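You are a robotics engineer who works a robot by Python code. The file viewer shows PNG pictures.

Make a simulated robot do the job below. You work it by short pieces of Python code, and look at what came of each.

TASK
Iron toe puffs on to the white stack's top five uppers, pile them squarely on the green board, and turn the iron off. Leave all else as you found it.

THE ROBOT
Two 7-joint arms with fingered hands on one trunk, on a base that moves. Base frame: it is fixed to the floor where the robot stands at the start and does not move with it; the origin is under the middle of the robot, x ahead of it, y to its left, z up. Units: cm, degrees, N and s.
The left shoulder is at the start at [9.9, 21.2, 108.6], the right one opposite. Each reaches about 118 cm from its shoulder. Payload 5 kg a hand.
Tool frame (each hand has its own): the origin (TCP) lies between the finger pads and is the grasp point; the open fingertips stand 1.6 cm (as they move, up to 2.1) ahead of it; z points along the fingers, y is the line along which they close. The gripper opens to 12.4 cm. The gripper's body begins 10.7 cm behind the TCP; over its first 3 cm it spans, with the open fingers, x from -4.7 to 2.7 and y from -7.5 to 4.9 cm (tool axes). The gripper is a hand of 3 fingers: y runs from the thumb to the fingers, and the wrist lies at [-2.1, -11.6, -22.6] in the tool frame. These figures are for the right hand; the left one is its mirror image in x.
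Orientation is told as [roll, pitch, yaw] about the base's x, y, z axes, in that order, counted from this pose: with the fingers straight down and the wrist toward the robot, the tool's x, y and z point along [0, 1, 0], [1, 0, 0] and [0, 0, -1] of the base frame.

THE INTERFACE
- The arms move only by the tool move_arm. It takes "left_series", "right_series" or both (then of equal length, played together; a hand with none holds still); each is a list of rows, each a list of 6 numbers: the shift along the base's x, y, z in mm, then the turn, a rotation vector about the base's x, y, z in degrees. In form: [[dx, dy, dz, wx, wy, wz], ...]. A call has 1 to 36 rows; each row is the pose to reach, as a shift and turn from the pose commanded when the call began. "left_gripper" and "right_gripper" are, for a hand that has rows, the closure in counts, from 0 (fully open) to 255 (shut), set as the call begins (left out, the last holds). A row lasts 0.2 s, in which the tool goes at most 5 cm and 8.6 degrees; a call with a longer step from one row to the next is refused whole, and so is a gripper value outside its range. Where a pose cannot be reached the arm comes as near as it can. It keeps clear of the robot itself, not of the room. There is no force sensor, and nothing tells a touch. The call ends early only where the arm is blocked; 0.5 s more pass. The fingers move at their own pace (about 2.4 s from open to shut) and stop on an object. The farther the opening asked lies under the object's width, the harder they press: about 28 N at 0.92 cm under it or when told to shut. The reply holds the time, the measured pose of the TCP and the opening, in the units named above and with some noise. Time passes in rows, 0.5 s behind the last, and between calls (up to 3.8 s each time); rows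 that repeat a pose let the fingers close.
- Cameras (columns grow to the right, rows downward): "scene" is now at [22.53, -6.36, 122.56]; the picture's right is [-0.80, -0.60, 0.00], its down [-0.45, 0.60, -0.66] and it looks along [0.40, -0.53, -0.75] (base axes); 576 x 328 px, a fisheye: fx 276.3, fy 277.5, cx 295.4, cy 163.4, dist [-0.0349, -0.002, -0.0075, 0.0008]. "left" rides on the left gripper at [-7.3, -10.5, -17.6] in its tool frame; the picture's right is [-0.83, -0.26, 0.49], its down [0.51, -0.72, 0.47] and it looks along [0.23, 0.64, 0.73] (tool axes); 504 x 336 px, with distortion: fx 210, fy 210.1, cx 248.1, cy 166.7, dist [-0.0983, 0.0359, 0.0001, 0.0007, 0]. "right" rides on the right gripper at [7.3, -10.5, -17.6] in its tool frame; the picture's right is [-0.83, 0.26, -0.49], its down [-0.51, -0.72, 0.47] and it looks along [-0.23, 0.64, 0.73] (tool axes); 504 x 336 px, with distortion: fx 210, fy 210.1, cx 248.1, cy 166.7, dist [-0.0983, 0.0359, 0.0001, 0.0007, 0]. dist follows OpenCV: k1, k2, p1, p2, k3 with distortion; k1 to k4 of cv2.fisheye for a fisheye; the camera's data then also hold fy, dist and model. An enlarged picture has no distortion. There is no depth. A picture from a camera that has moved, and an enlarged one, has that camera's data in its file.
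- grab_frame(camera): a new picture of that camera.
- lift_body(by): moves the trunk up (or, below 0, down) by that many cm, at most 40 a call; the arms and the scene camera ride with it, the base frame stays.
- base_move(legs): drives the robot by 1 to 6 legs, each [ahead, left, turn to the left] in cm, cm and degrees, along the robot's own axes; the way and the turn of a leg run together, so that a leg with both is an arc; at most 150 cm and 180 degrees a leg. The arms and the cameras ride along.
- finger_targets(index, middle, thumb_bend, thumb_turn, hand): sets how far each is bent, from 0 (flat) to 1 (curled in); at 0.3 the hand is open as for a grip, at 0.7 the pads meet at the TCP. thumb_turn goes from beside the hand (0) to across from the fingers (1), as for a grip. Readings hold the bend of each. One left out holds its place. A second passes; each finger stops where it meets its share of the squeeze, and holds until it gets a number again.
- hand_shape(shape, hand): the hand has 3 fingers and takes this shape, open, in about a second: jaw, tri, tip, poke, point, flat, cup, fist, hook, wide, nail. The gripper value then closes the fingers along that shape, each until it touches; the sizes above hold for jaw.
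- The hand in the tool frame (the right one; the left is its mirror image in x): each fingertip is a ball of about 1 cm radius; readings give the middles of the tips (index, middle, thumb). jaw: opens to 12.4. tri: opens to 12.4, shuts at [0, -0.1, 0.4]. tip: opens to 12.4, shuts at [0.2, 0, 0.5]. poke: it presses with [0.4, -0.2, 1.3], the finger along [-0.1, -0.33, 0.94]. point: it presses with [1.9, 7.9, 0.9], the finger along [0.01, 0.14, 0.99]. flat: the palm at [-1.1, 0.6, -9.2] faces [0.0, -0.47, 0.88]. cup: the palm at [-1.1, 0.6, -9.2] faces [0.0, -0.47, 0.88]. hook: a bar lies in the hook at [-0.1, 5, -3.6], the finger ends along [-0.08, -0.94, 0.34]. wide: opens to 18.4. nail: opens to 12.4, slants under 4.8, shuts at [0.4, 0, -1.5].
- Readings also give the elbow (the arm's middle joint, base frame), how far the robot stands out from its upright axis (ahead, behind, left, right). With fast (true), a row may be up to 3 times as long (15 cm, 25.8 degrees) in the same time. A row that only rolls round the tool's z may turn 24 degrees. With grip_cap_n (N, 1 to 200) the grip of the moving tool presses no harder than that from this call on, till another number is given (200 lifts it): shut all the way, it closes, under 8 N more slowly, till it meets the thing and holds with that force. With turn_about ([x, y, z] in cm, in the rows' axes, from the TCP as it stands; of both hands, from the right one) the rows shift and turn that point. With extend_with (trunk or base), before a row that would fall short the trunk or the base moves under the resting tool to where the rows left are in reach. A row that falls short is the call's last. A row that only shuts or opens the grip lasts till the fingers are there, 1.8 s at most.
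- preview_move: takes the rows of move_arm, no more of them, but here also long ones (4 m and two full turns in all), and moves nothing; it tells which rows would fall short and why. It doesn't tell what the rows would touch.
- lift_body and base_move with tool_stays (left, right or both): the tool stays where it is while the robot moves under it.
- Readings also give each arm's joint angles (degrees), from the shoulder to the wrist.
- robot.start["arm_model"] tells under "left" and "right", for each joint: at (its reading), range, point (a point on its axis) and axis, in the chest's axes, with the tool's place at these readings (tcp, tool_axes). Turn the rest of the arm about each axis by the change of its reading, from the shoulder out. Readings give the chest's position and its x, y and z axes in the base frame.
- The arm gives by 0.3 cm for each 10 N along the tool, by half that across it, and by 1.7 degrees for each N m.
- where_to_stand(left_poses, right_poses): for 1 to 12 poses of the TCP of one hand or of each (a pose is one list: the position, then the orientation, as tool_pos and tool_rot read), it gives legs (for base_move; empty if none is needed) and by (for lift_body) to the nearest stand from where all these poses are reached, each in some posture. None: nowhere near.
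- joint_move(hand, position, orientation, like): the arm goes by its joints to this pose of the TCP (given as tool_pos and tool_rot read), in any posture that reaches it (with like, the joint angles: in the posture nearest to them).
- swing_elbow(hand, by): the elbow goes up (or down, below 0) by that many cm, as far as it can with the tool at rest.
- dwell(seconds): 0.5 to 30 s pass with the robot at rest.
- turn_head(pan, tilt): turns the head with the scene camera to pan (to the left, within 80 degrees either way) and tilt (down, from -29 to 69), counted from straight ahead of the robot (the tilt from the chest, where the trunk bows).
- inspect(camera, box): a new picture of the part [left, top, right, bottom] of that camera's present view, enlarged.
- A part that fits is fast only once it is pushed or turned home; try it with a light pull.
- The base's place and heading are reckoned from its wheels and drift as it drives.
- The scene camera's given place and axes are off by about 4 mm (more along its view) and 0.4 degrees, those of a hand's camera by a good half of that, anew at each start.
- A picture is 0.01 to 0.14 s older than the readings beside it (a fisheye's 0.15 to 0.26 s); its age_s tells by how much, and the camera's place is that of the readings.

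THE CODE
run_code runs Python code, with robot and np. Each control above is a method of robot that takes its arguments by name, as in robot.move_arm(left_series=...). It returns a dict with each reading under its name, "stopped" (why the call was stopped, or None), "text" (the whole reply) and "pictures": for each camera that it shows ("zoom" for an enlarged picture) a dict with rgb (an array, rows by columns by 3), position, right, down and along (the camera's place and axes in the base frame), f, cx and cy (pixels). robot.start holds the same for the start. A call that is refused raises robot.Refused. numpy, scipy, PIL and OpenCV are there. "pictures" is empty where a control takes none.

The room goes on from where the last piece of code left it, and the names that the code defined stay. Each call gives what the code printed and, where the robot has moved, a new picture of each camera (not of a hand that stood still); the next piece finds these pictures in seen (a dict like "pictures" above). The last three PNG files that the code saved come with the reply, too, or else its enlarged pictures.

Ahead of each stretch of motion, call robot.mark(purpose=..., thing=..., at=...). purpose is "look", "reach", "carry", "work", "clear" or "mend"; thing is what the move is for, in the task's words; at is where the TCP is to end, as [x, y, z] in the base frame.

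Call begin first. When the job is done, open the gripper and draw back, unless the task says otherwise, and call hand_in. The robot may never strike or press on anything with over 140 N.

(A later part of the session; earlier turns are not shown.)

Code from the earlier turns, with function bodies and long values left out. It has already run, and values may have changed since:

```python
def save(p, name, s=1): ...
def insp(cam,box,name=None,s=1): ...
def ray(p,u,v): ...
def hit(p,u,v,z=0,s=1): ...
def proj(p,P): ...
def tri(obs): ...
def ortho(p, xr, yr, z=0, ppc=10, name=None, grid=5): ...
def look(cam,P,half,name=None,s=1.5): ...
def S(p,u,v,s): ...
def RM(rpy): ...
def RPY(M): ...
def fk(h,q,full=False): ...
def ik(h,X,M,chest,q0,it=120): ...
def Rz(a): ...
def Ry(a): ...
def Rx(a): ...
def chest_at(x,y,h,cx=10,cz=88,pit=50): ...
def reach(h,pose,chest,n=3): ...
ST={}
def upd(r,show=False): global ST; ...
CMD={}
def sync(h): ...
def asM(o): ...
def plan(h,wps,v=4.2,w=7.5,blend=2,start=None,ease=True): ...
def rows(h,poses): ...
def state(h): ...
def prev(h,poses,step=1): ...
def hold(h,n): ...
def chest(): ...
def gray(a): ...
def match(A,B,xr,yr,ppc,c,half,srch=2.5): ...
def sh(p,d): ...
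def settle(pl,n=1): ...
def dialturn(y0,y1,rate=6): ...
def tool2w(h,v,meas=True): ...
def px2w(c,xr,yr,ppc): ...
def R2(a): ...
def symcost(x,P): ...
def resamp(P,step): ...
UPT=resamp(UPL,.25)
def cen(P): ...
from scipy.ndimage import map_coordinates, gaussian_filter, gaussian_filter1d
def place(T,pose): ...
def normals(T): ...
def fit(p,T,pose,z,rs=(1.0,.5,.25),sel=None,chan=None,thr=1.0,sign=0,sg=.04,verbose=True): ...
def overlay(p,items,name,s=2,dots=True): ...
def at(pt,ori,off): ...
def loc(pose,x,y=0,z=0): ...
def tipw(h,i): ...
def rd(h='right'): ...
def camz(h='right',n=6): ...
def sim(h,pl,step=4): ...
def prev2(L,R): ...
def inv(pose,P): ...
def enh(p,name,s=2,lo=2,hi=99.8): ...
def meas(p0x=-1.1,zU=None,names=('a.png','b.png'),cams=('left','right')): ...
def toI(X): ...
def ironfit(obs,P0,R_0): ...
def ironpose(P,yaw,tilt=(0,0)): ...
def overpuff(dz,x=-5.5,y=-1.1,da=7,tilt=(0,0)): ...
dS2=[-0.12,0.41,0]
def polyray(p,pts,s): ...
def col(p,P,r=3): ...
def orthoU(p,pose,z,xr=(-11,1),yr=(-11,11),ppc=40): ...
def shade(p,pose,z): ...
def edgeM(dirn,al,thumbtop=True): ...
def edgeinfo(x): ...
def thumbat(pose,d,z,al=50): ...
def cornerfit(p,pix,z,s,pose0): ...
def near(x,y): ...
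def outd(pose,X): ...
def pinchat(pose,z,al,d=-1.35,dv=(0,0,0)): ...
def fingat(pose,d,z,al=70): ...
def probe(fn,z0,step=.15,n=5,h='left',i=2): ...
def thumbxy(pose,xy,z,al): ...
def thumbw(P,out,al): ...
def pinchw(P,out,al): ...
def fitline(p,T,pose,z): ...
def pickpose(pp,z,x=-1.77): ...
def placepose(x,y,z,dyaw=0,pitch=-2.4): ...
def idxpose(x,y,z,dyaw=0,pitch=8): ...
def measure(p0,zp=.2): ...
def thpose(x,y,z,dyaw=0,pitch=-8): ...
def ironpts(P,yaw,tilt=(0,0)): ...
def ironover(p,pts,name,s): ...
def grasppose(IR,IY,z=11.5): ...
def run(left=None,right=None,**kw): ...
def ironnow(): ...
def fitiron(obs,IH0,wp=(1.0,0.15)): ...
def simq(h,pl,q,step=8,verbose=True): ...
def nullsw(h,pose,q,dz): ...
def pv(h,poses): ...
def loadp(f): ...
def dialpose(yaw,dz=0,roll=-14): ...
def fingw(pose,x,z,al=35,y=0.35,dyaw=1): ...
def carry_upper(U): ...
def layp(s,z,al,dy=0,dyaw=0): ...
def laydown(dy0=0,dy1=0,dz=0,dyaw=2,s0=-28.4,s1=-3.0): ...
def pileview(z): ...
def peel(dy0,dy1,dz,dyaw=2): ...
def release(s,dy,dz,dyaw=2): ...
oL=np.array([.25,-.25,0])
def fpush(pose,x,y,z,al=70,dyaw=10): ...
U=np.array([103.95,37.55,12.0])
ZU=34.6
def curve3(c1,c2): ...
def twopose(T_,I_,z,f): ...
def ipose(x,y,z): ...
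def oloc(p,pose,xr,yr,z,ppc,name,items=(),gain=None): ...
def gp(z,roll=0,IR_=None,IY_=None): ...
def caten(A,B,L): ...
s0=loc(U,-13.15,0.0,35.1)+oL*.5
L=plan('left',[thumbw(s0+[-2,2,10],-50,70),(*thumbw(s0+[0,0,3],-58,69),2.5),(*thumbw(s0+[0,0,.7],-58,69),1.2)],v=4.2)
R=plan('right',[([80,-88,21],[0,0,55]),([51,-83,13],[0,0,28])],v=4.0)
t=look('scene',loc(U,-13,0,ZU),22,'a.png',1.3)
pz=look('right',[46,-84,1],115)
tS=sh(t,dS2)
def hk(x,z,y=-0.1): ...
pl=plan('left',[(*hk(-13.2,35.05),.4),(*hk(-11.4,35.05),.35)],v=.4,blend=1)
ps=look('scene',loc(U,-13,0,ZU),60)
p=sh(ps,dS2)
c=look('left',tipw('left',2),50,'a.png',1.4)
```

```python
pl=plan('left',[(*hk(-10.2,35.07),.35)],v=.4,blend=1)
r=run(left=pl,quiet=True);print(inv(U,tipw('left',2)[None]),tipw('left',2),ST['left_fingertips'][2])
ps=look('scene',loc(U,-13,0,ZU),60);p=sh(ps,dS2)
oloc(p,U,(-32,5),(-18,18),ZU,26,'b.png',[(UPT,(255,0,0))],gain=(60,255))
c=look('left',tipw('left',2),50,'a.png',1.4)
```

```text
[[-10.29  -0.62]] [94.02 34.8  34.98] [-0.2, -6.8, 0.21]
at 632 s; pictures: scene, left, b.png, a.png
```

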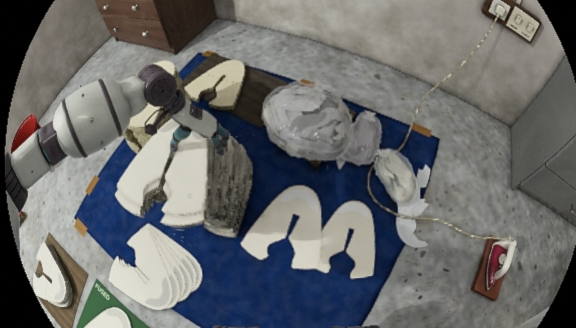

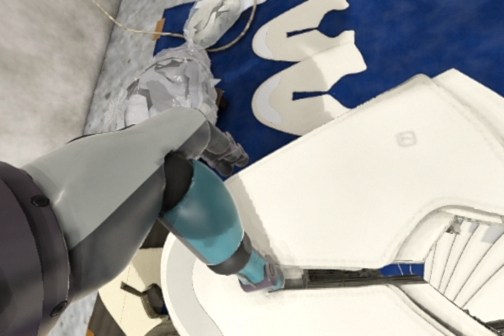

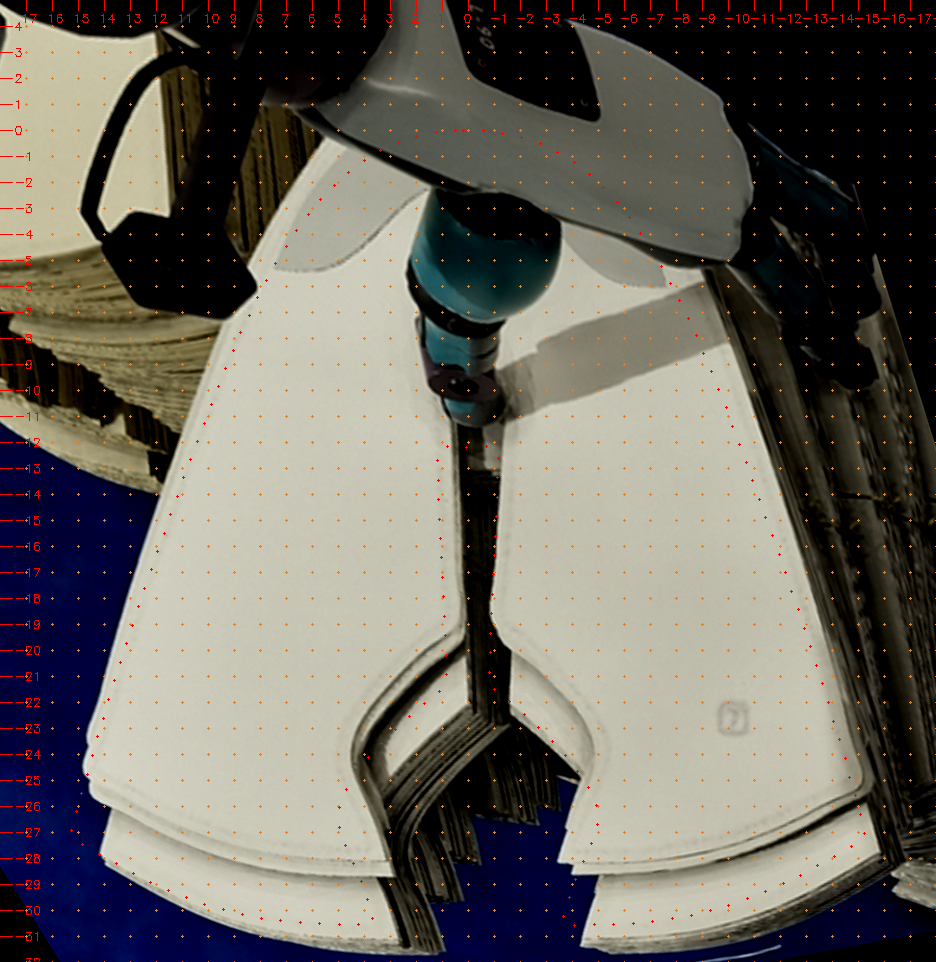

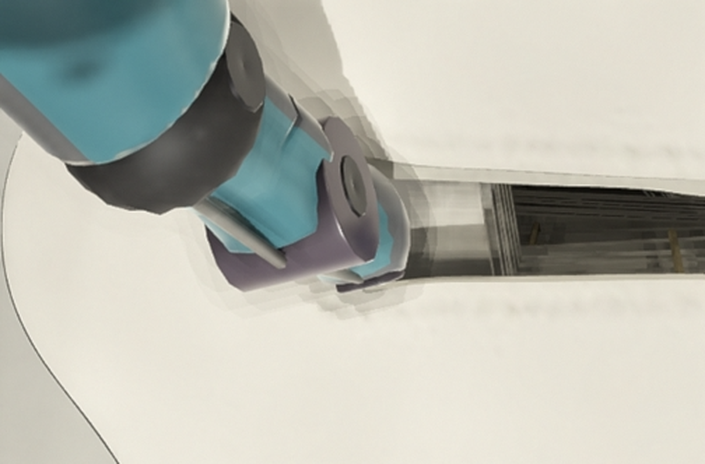

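```python
robot.mark(purpose="mend",thing="white stack's loose uppers",at=list(map(float,hk(-11.3,35.3)[0])))
print(ST['left_bend'])
pl=plan('left',[(*hk(-10.4,35.95),.5),(*hk(-8.3,35.95),.8)],v=.6,blend=1)
r=run(left=pl,quiet=True);print(inv(U,tipw('left',2)[None]),tipw('left',2),ST['left_fingertips'][2],ST['left_bend'],ST['clock'])
ps=look('scene',loc(U,-13,0,ZU),60);p=sh(ps,dS2)
oloc(p,U,(-32,5),(-18,18),ZU,26,'b.png',[(UPT,(255,0,0))],gain=(60,255))
c=look('left',tipw('left',2),60,'a.png',1.4)
```

```text
[0.3, 0.3, 0.37, 0.97]
[[-8.35 -0.29]] [95.84 35.53 35.97] [0.0, -7.19, 0.14] [0.3, 0.3, 0.34, 0.97] 634.1
at 634 s; pictures: scene, left, b.png, a.png
```

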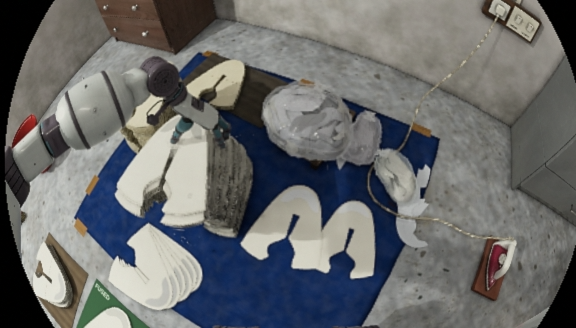

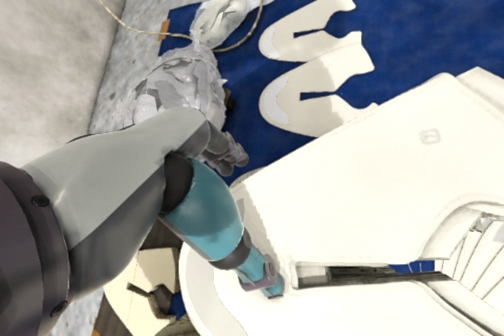

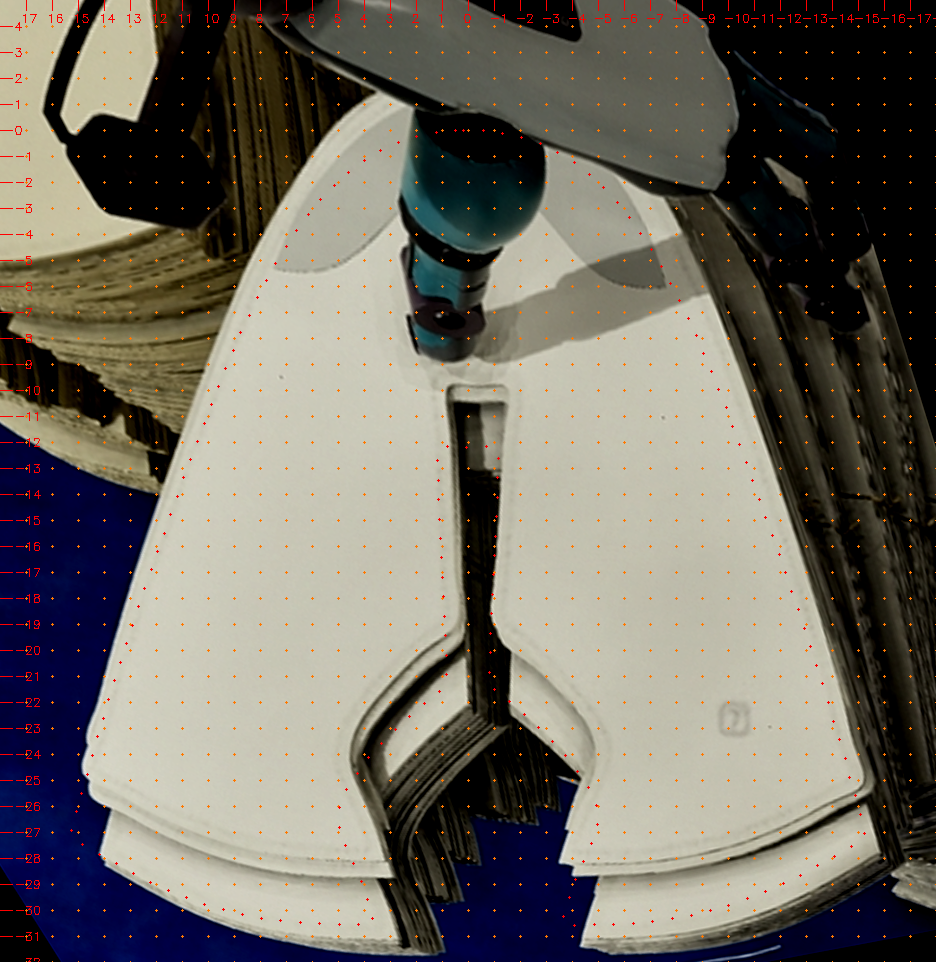

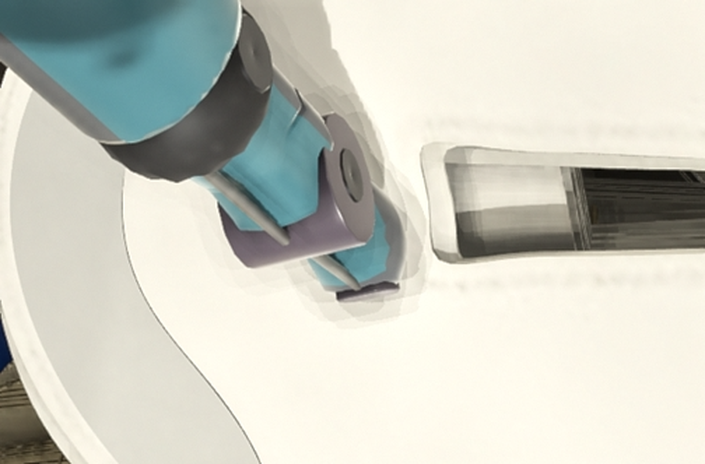

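```python
pl=plan('left',[(*hk(-8.3,35.15,-0.3),.4),(*hk(-11.3,35.15,-0.4),.5)],v=.4,blend=1)
r=run(left=pl,quiet=True);print(inv(U,tipw('left',2)[None]),tipw('left',2),ST['left_fingertips'][2],ST['left_bend'],ST['clock'])
ps=look('scene',loc(U,-13,0,ZU),60);p=sh(ps,dS2)
oloc(p,U,(-32,5),(-18,18),ZU,26,'b.png',[(UPT,(255,0,0))],gain=(60,255))
c=look('left',tipw('left',2),60,'a.png',1.4)
```

```text
[[-11.35  -0.37]] [92.92 34.83 35.18] [-0.04, -7.22, 0.15] [0.3, 0.3, 0.34, 0.97] 636.3
at 639 s; pictures: scene, left, b.png, a.png
```

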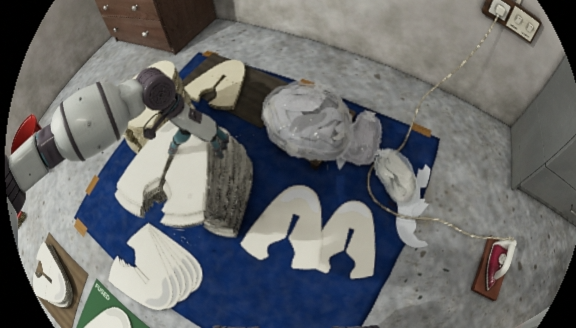

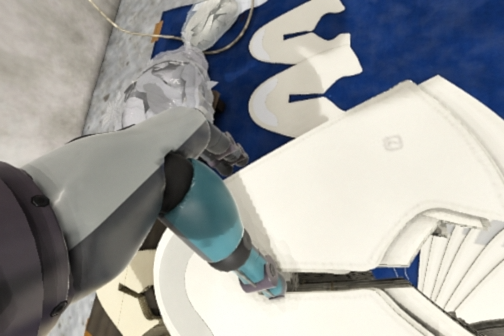

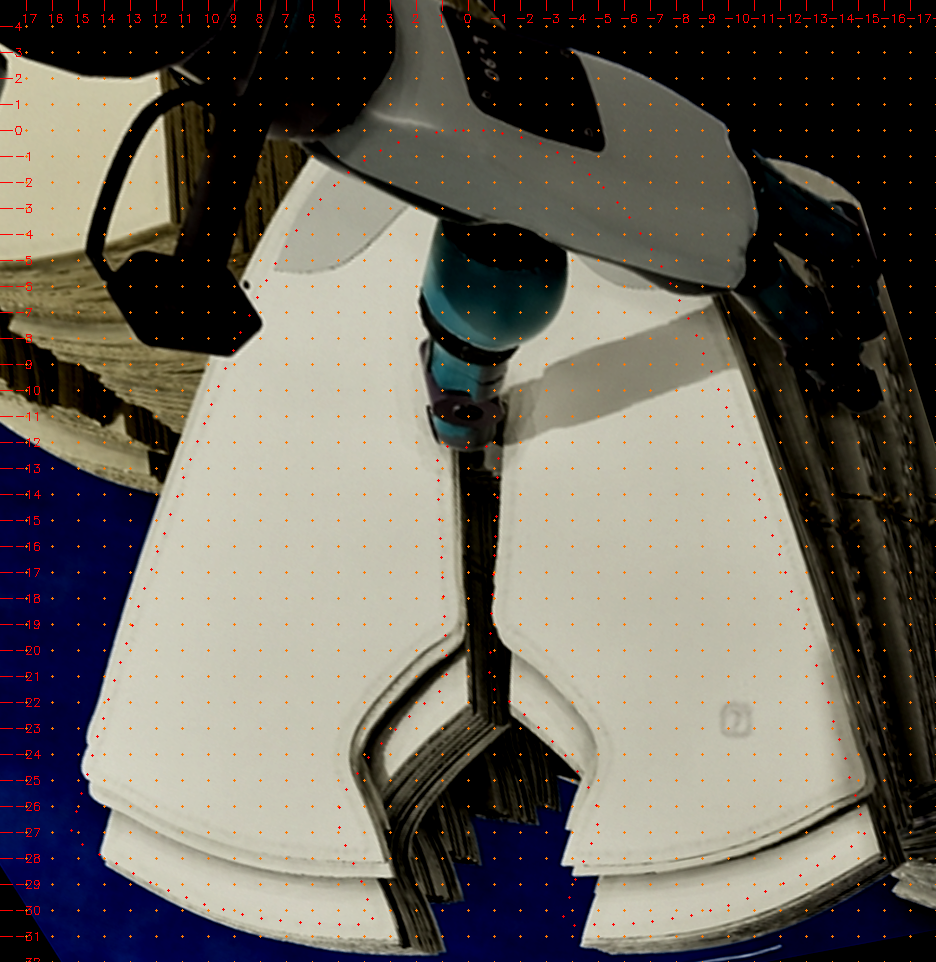

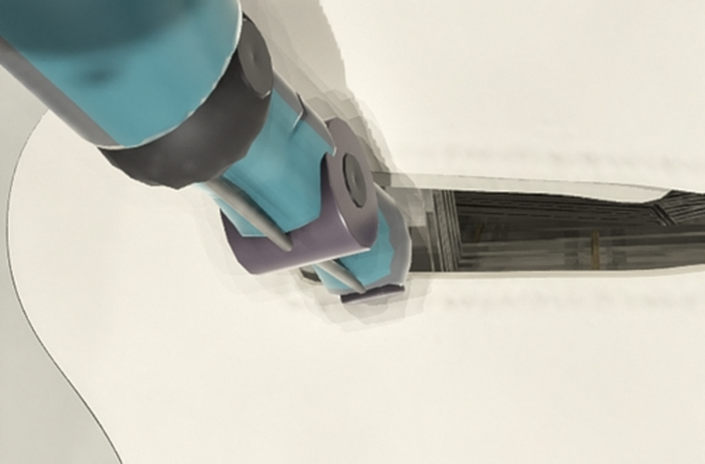

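```python
robot.mark(purpose="work",thing="third upper",at=list(map(float,hk(-7.7,35.1,-.7)[0])))
pl=plan('left',[(*hk(-10.9,35.12,-0.65),.35),(*hk(-9.3,35.1,-0.7),.4)],v=.4,blend=1)
r=run(left=pl,quiet=True);print(inv(U,tipw('left',2)[None]),tipw('left',2),ST['left_fingertips'][2],ST['left_bend'],ST['clock'])
ps=look('scene',loc(U,-13,0,ZU),60);p=sh(ps,dS2)
oloc(p,U,(-32,5),(-18,18),ZU,26,'b.png',[(UPT,(255,0,0))],gain=(60,255))
c=look('left',tipw('left',2),60,'a.png',1.4)
```

```text
[[-9.43 -0.93]] [94.92 34.67 35.09] [-0.04, -7.22, 0.15] [0.3, 0.3, 0.34, 0.97] 640.4
at 643 s; pictures: scene, left, b.png, a.png
```

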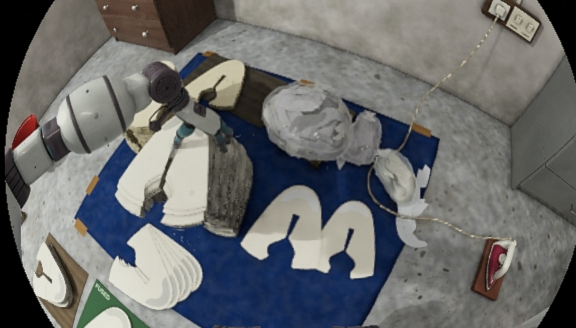

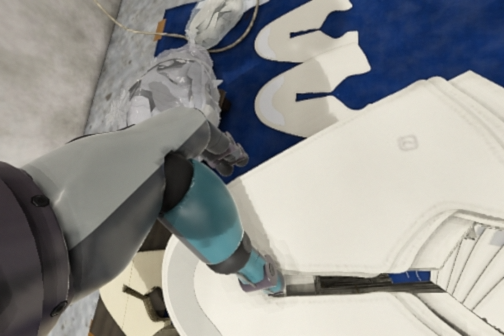

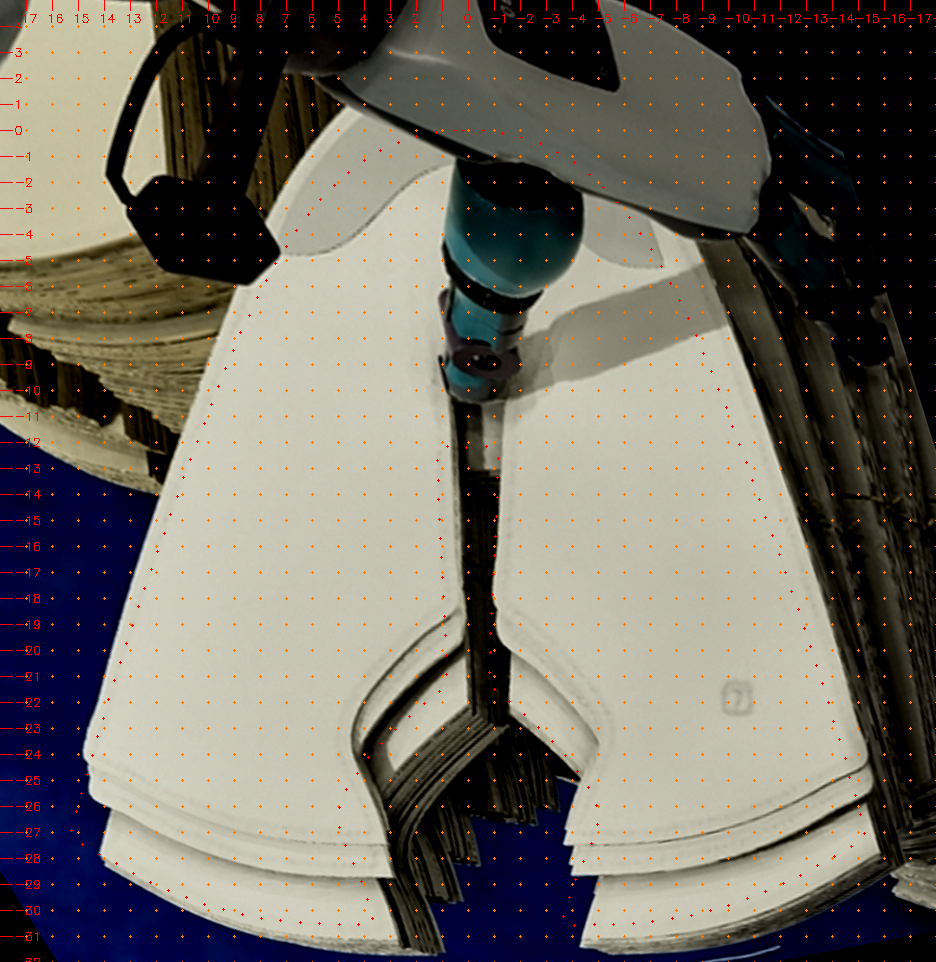

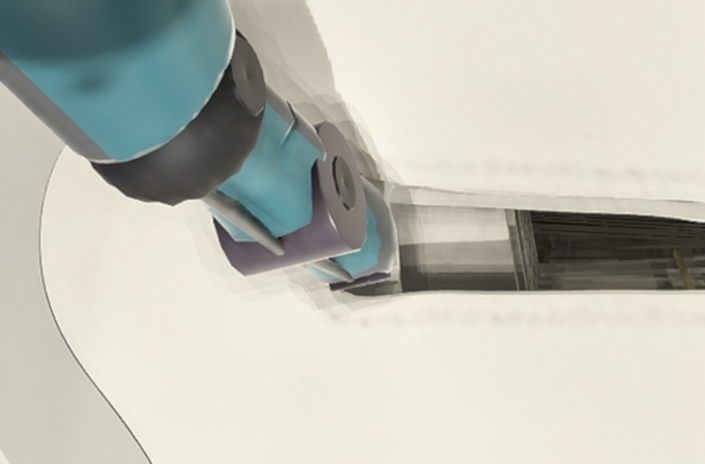

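```python
pl=plan('left',[(*hk(-7.6,35.12,-0.6),.4)],v=.4,blend=1)
r=run(left=pl,quiet=True);print(inv(U,tipw('left',2)[None]),tipw('left',2),ST['left_fingertips'][2],ST['left_bend'],ST['clock'])
ps=look('scene',loc(U,-13,0,ZU),60);p=sh(ps,dS2)
oloc(p,U,(-32,5),(-18,18),ZU,26,'b.png',[(UPT,(255,0,0))],gain=(60,255))
c=look('left',tipw('left',2),60,'a.png',1.4)
```

```text
[[-7.36 -1.09]] [96.98 34.95 35.06] [0.08, -6.79, 0.21] [0.3, 0.3, 0.36, 0.97] 646.2
at 648 s; pictures: scene, left, b.png, a.png
```

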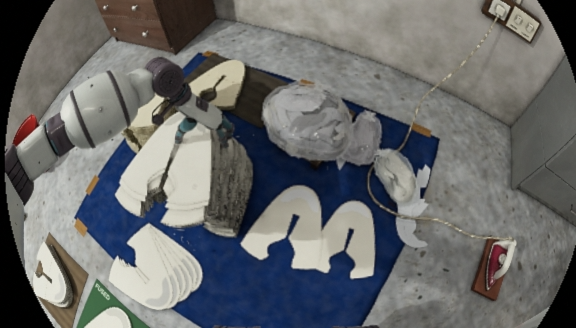

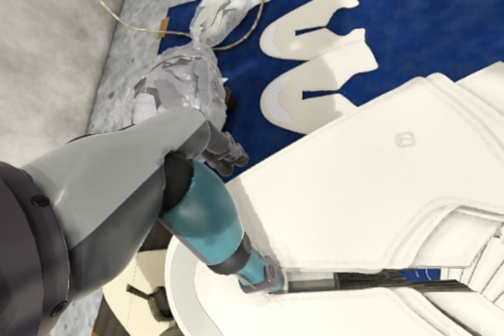

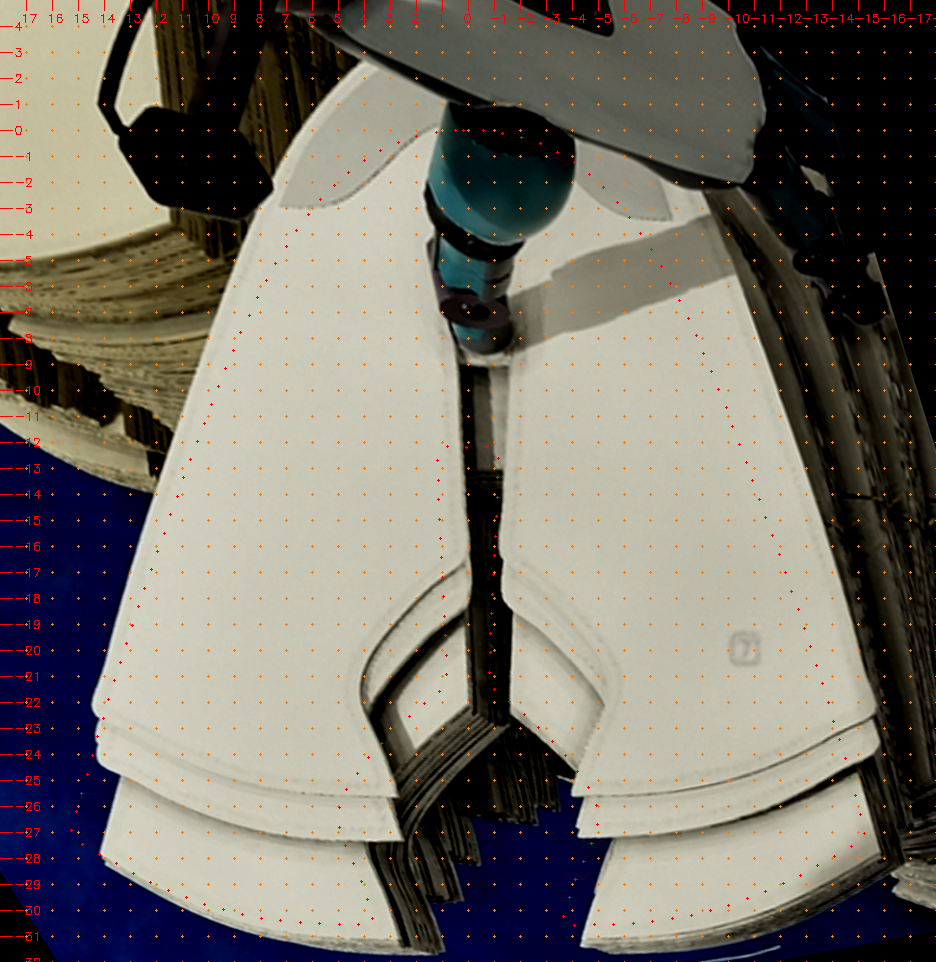

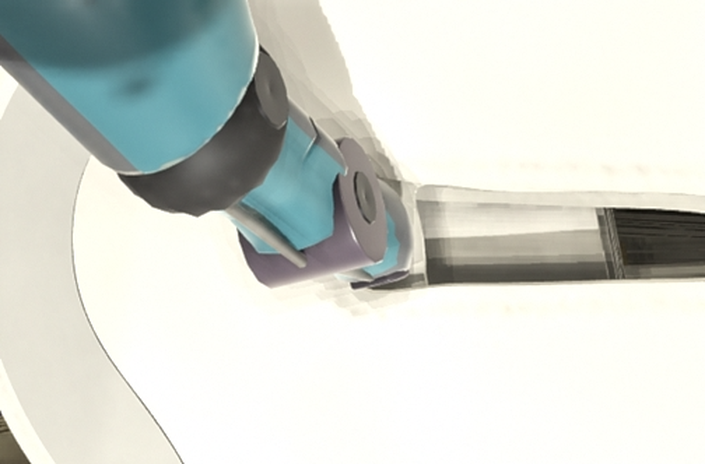

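```python
robot.mark(purpose="mend",thing="white stack's loose uppers",at=list(map(float,hk(-11.7,35.05,-.6)[0])))
pl=plan('left',[(*hk(-7.9,35.0,-0.6),.3),(*hk(-9.8,34.98,-0.6),.45)],v=.4,blend=1)
r=run(left=pl,quiet=True);print(inv(U,tipw('left',2)[None]),tipw('left',2),ST['left_fingertips'][2],ST['left_bend'],ST['clock'])
ps=look('scene',loc(U,-13,0,ZU),60);p=sh(ps,dS2)
oloc(p,U,(-32,5),(-18,18),ZU,26,'b.png',[(UPT,(255,0,0))],gain=(60,255))
c=robot.grab_frame(camera='left')['pictures']['left'];save(c,'a.png',2)
```

```text
[[-9.92 -0.91]] [94.43 34.6  34.66] [-0.21, -6.88, 0.34] [0.3, 0.3, 0.37, 0.97] 650.3
at 652 s; pictures: scene, left, b.png, a.png
```

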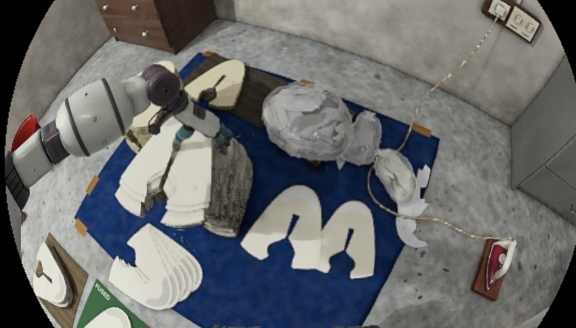

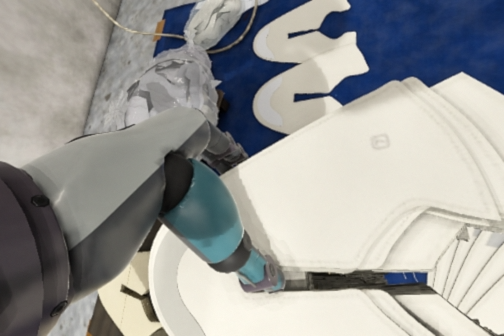

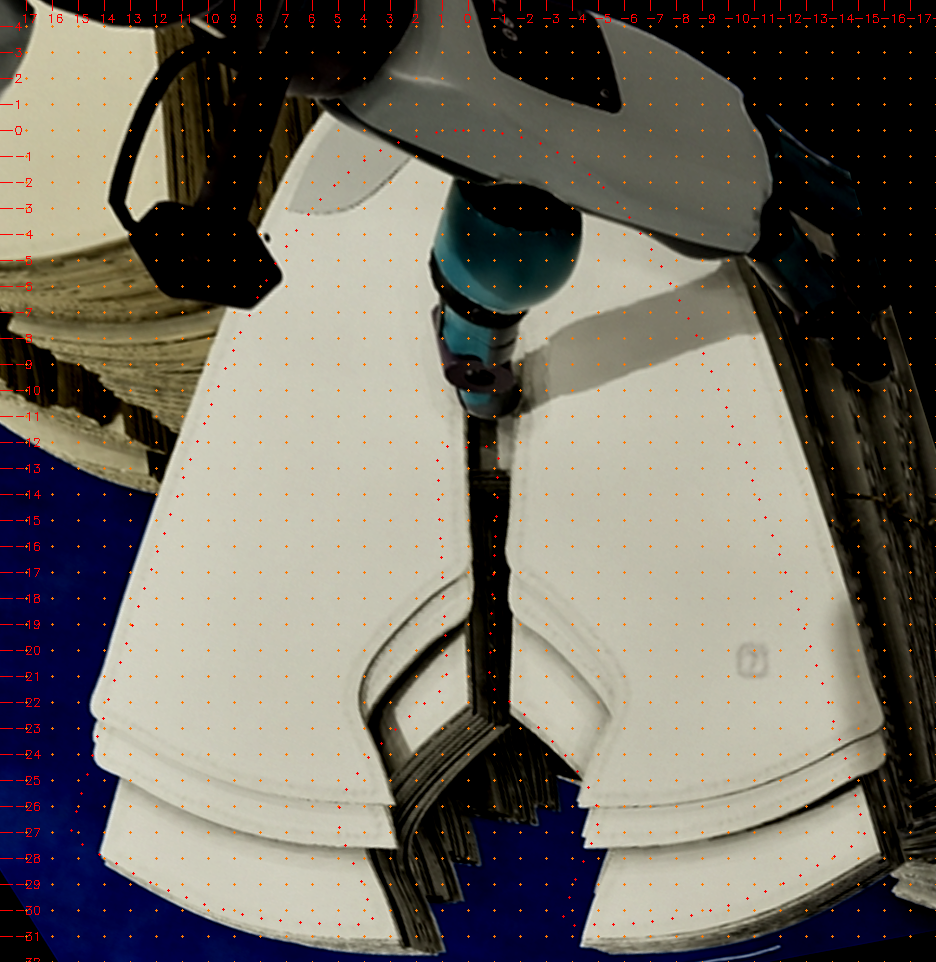

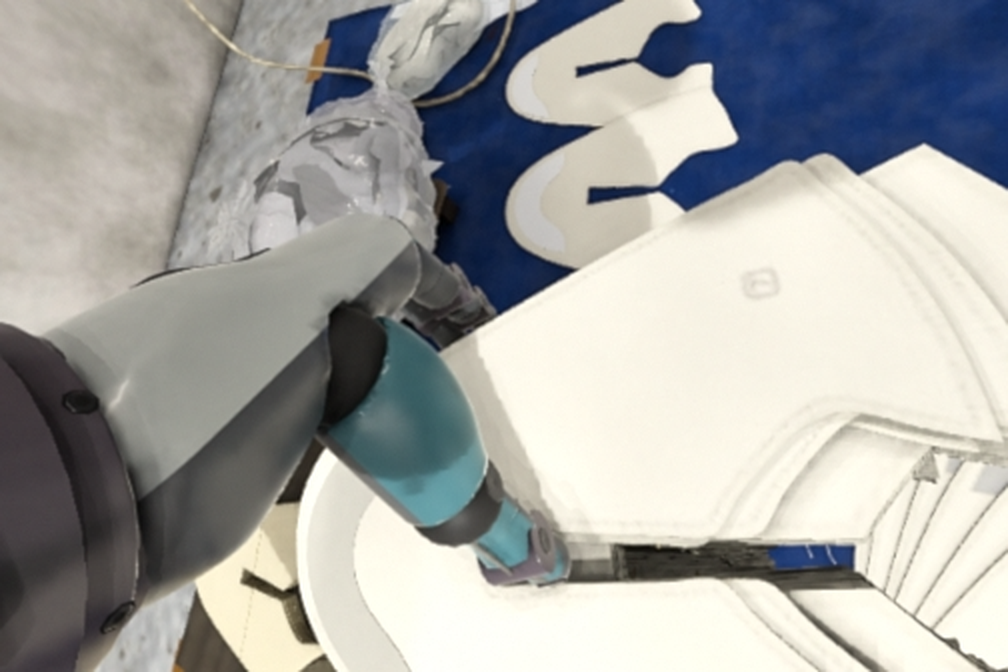

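```python
U3=np.r_[loc(U,4.45,-0.6)[:2],12.5]
robot.mark(purpose="reach",thing="third upper",at=list(map(float,fingw(U3,-1.6,35.2)[0])))
P0,M0=CMD['left']
pl=plan('left',[(P0+[0,0,2.5],M0,1.2),(P0+[1,1,9],M0),fingw(U3,5.5,41,42)],v=3.5,blend=1.5)
ok,rr=pv('left',pl+plan('left',[fingw(U3,2.5,32.5),fingw(U3,1,32),fingw(U3,-1.6,35.2)],start=pl[-1]));print(ok,rr['text'][:300]);simq('left',pl,np.array(ST['left_joint angles']),4)
if ok:
    r=run(left=pl,quiet=True);print(rd('left'))
    ps=look('scene',loc(U,-11,0,ZU),62);p=sh(ps,dS2)
    oloc(p,U,(-30,8),(-18,18),ZU,25,'b.png',[(UPT,(255,0,0))],gain=(60,255))
    c=look('left',loc(U,2,0,ZU),70,'a.png',1.5)
    t=look('scene',loc(U,2,-2,ZU),18,'c.png',1.4)
```

```text
True every row is in reach
left fingertips at the last pose, as now bent (base frame): [[109.9, 37.3, 31.3], [109.3, 39.7, 31.1], [102.0, 36.3, 42.7]]
   0 [104.  56. -81. 101.  78. -63. -38.] 0.0 [58.34 46.37 70.46]
   4 [109.  57. -78. 103.  82. -70. -35.] 0.0 [58.6  47.29 73.52]
   8 [113.  49. -79.  89.  80. -79. -13.] 0.0 [65.41 45.38 73.47]
   12 [117.  40. -80.  70.  80. -88.   5.] 0.0 [72.87 41.97 73.73]
   15 [119.  34. -81.  56.  81. -92.  13.] 0.0 [77.46 39.05 74.09]
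tcp [112.56, 38.92, 42.93] cmdz 43.01 rot [0.1, 48.1, 13.8] | idx [117.05  39.13  37.35] th [107.73  37.71  48.22] | tips [-0.87, 7.1, 0.44] [-0.02, -7.26, 0.17] w 12.36
at 656 s; pictures: scene, left, b.png, a.png, c.png
```

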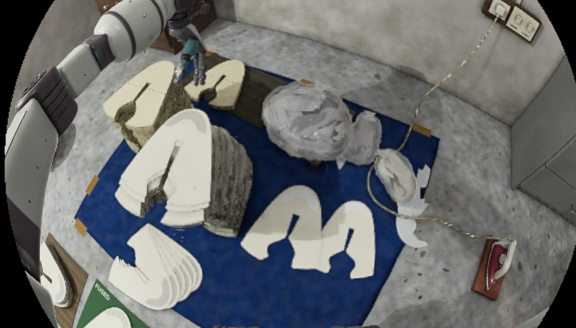

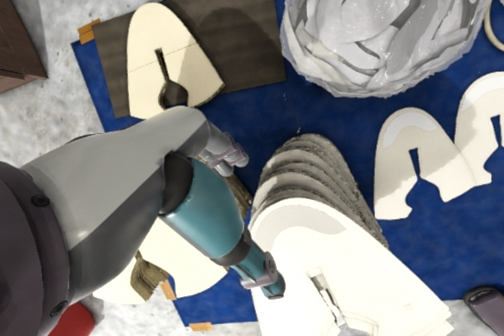

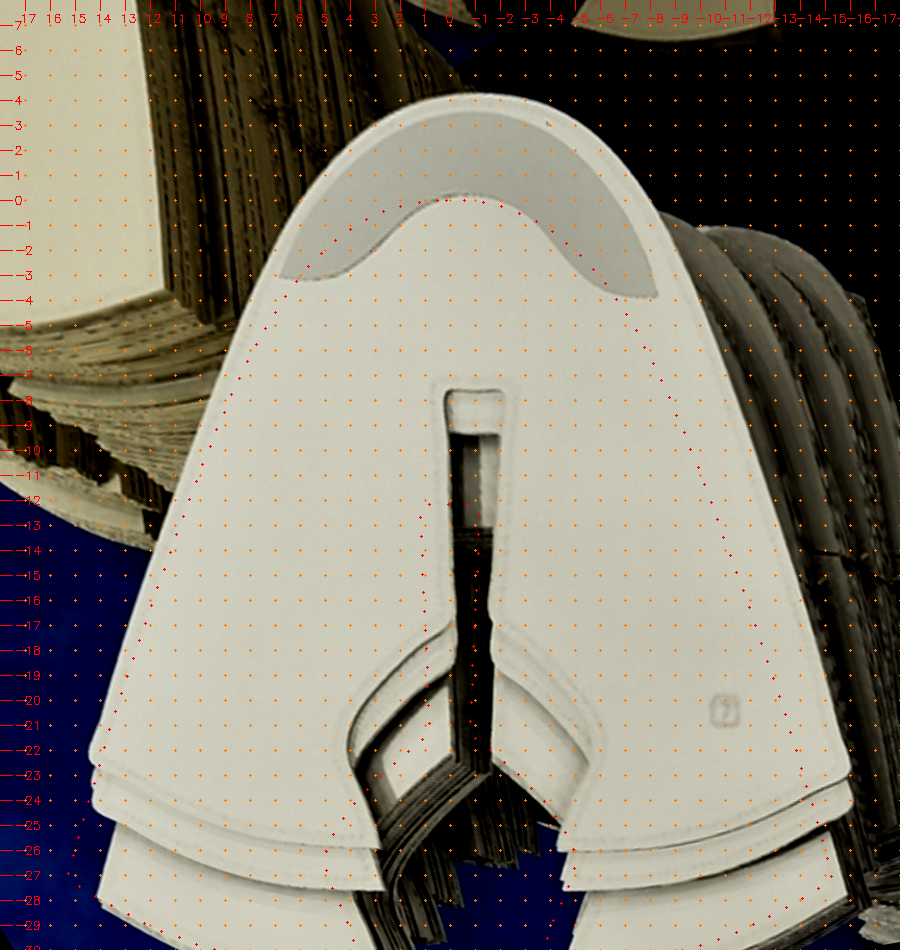

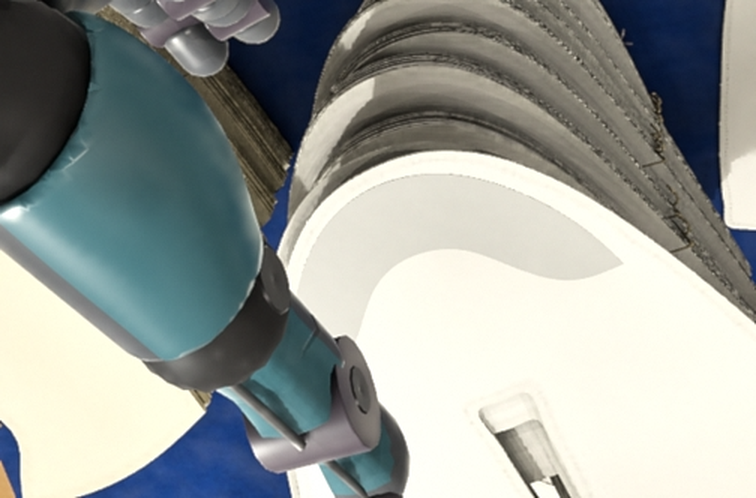

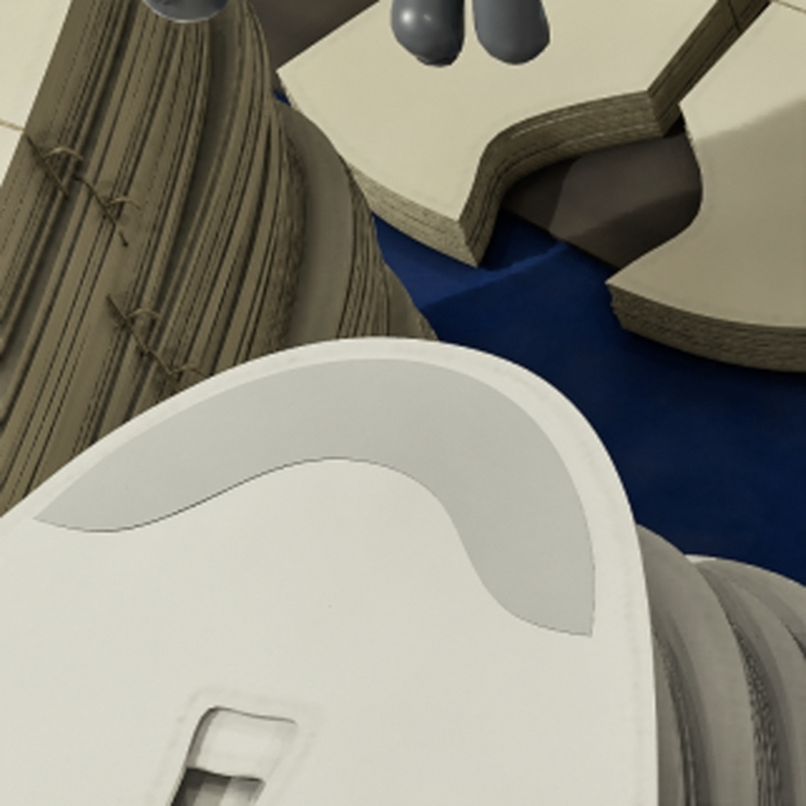

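```python
t=look('scene',loc(U,-23.5,14,ZU),9,'a.png',1.4)
oloc(sh(t,dS2),U,(-29,-18),(10,18),ZU-.1,70,'b.png',[(UPT,(255,0,0))],gain=(120,230))
c=look('left',loc(U,-14,-0.5,ZU),35,'c.png',1.5)
```

```text
at 656 s; pictures: a.png, b.png, c.png
```

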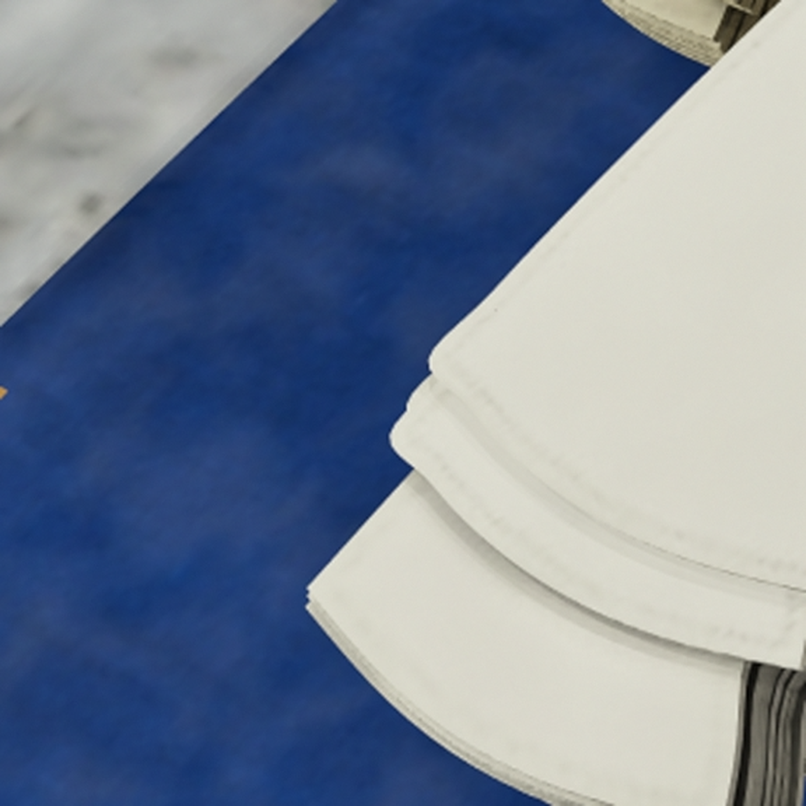

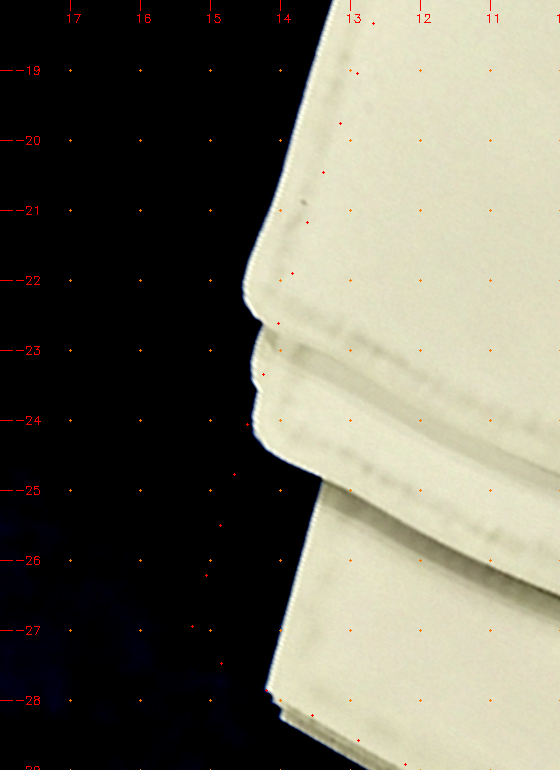

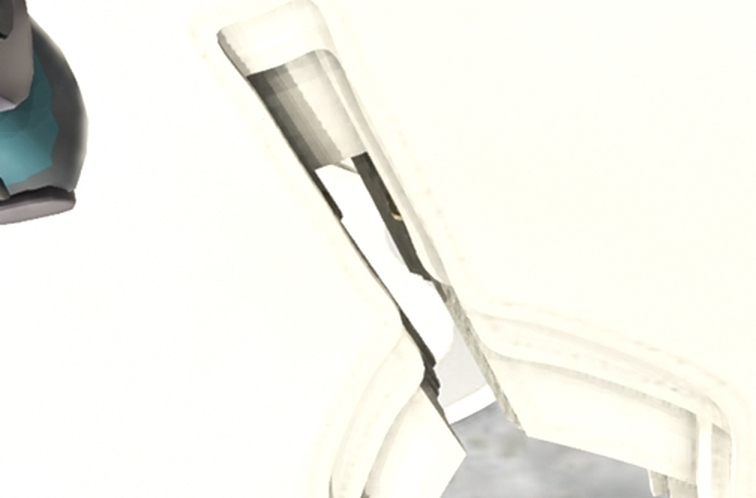

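```python
t=sh(look('scene',loc(U,1,-1,ZU),22),dS2);c=look('left',loc(U,1,-1,ZU),70)
def outline(p,z,ys,x0,x1,pose=U):
    g=gaussian_filter(p['rgb'].astype(np.float32).mean(-1),.7);out=[]
    for y in ys:
        xs=np.arange(x0,x1,.02);W=place(np.c_[xs,np.full(len(xs),y)],pose);uv=proj(p,np.c_[W,np.full(len(xs),z)])
        pr=map_coordinates(g,[uv[:,1],uv[:,0]],order=1);d=gaussian_filter1d(pr,2,order=1);out.append(xs[d.argmin()])
    return np.array(out)
ys=np.array([-5,-4,-3,-2,-1,0,1,2,3.])
for z in (34.6,34.2,33.8,33.4,33.0):
    print(z,'scene',outline(t,z,ys,0,7).round(2));print(z,'left ',outline(c,z,ys,0,7).round(2))
# frame offset check on the slot end (supported, z=34.6)
c2=look('left',loc(U,-9,-1,ZU),45);t2=sh(look('scene',loc(U,-9,-1,ZU),14),dS2)
oloc(c2,U,(-14,-2),(-7,5),ZU,50,'a.png',gain=(200,255));oloc(t2,U,(-14,-2),(-7,5),ZU,50,'b.png',gain=(130,230))
oloc(c,U,(-6,7),(-10,8),33.9,45,'c.png',gain=(120,255))
print(c['position'],t['position'])
```

```text
34.6 scene [3.2  3.74 4.06 4.22 4.26 4.18 3.96 3.6  3.06]
34.6 left  [3.94 4.48 4.8  4.92 4.94 4.82 4.56 4.86 4.24]
34.2 scene [3.34 3.92 4.28 4.48 4.56 4.5  4.34 4.02 3.5 ]
34.2 left  [3.76 4.3  4.64 4.78 4.8  4.7  4.46 4.78 4.22]
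33.8 scene [3.46 4.1  4.5  4.74 4.84 4.82 4.68 4.42 3.94]
33.8 left  [3.6  4.12 4.48 4.64 4.66 4.58 6.7  4.7  4.2 ]
33.4 scene [3.56 4.24 4.7  4.98 5.12 5.12 5.02 4.8  4.38]
33.4 left  [3.42 3.96 4.32 4.48 4.54 4.46 4.24 4.64 4.1 ]
33.0 scene [3.64 4.4  4.9  5.22 5.38 5.42 5.34 5.16 4.8 ]
33.0 left  [3.24 3.78 4.16 4.34 4.38 4.32 4.12 4.56 4.02]
[120.03  33.21  62.43] [ 72.39 -11.07  96.75]
at 656 s; pictures: a.png, b.png, c.png
```

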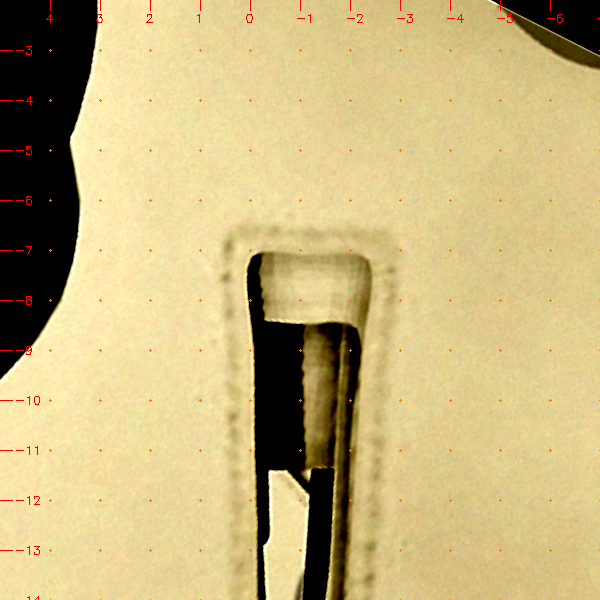

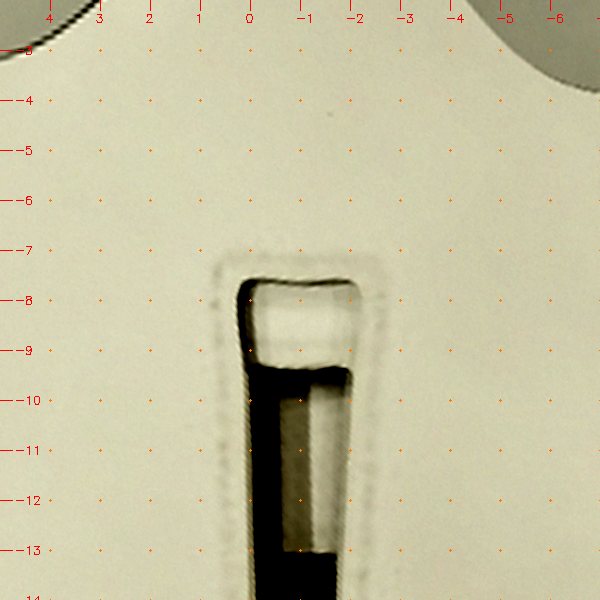

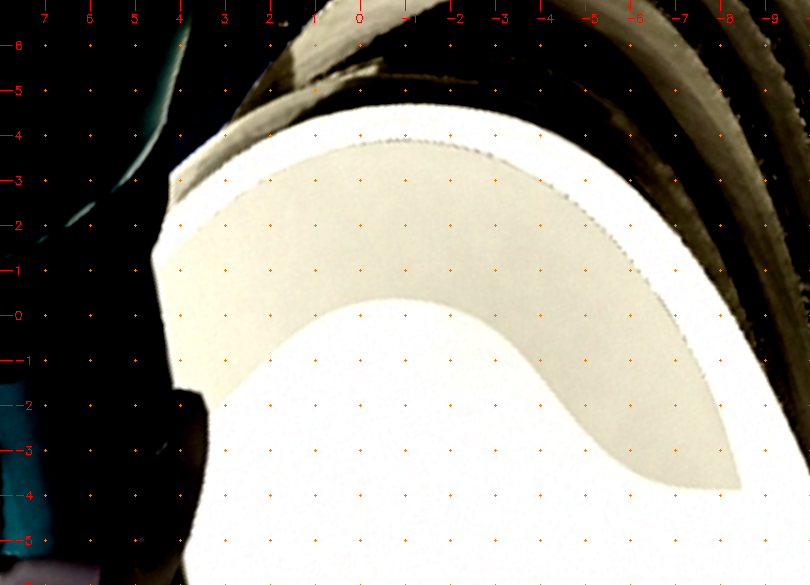

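```python
U3=np.r_[loc(U,4.75,-1.3)[:2],11.0]
L=plan('left',[(*fingw(U3,2.6,33.2),2.2),(*fingw(U3,1.0,32.3),1)],v=3,blend=1.5);assert pv('left',L)[0]
r=run(left=L,lg=205,grip_cap_n=8,quiet=True)
print([ (inv(U3,tipw('left',i)[None])[0].round(2),tipw('left',i)[2].round(2)) for i in range(3)],ST['left_fingertips'])
c=look('left',loc(U3,-2,0,ZU),70);c2=look('left',loc(U3,-6,0,ZU),90,'b.png',1.4)
for z in (34.2,33.9): print(z,outline(c,z,np.arange(-4,4.1),-3,1.2,U3).round(2))
oloc(c,U3,(-10,4),(-9,9),34.15,45,'a.png',[(UPT,(255,0,0))],gain=(80,255))
```

```text
[(array([ 0.92, -0.82]), np.float64(32.08)), (array([0.85, 1.44]), np.float64(32.15)), (array([-1.82, -0.07]), np.float64(36.03))] [[-0.77, 2.2, 0.52], [1.49, 2.13, 0.51], [0.02, -2.6, 0.47]]
34.2 [-1.06 -0.44 -0.08  0.04  0.06 -0.04 -1.44 -2.14 -2.6 ]
33.9 [-1.24 -0.6  -0.24 -0.1  -0.08 -0.14 -1.46 -2.24 -2.76]
at 658 s; pictures: scene, left, b.png, a.png
```

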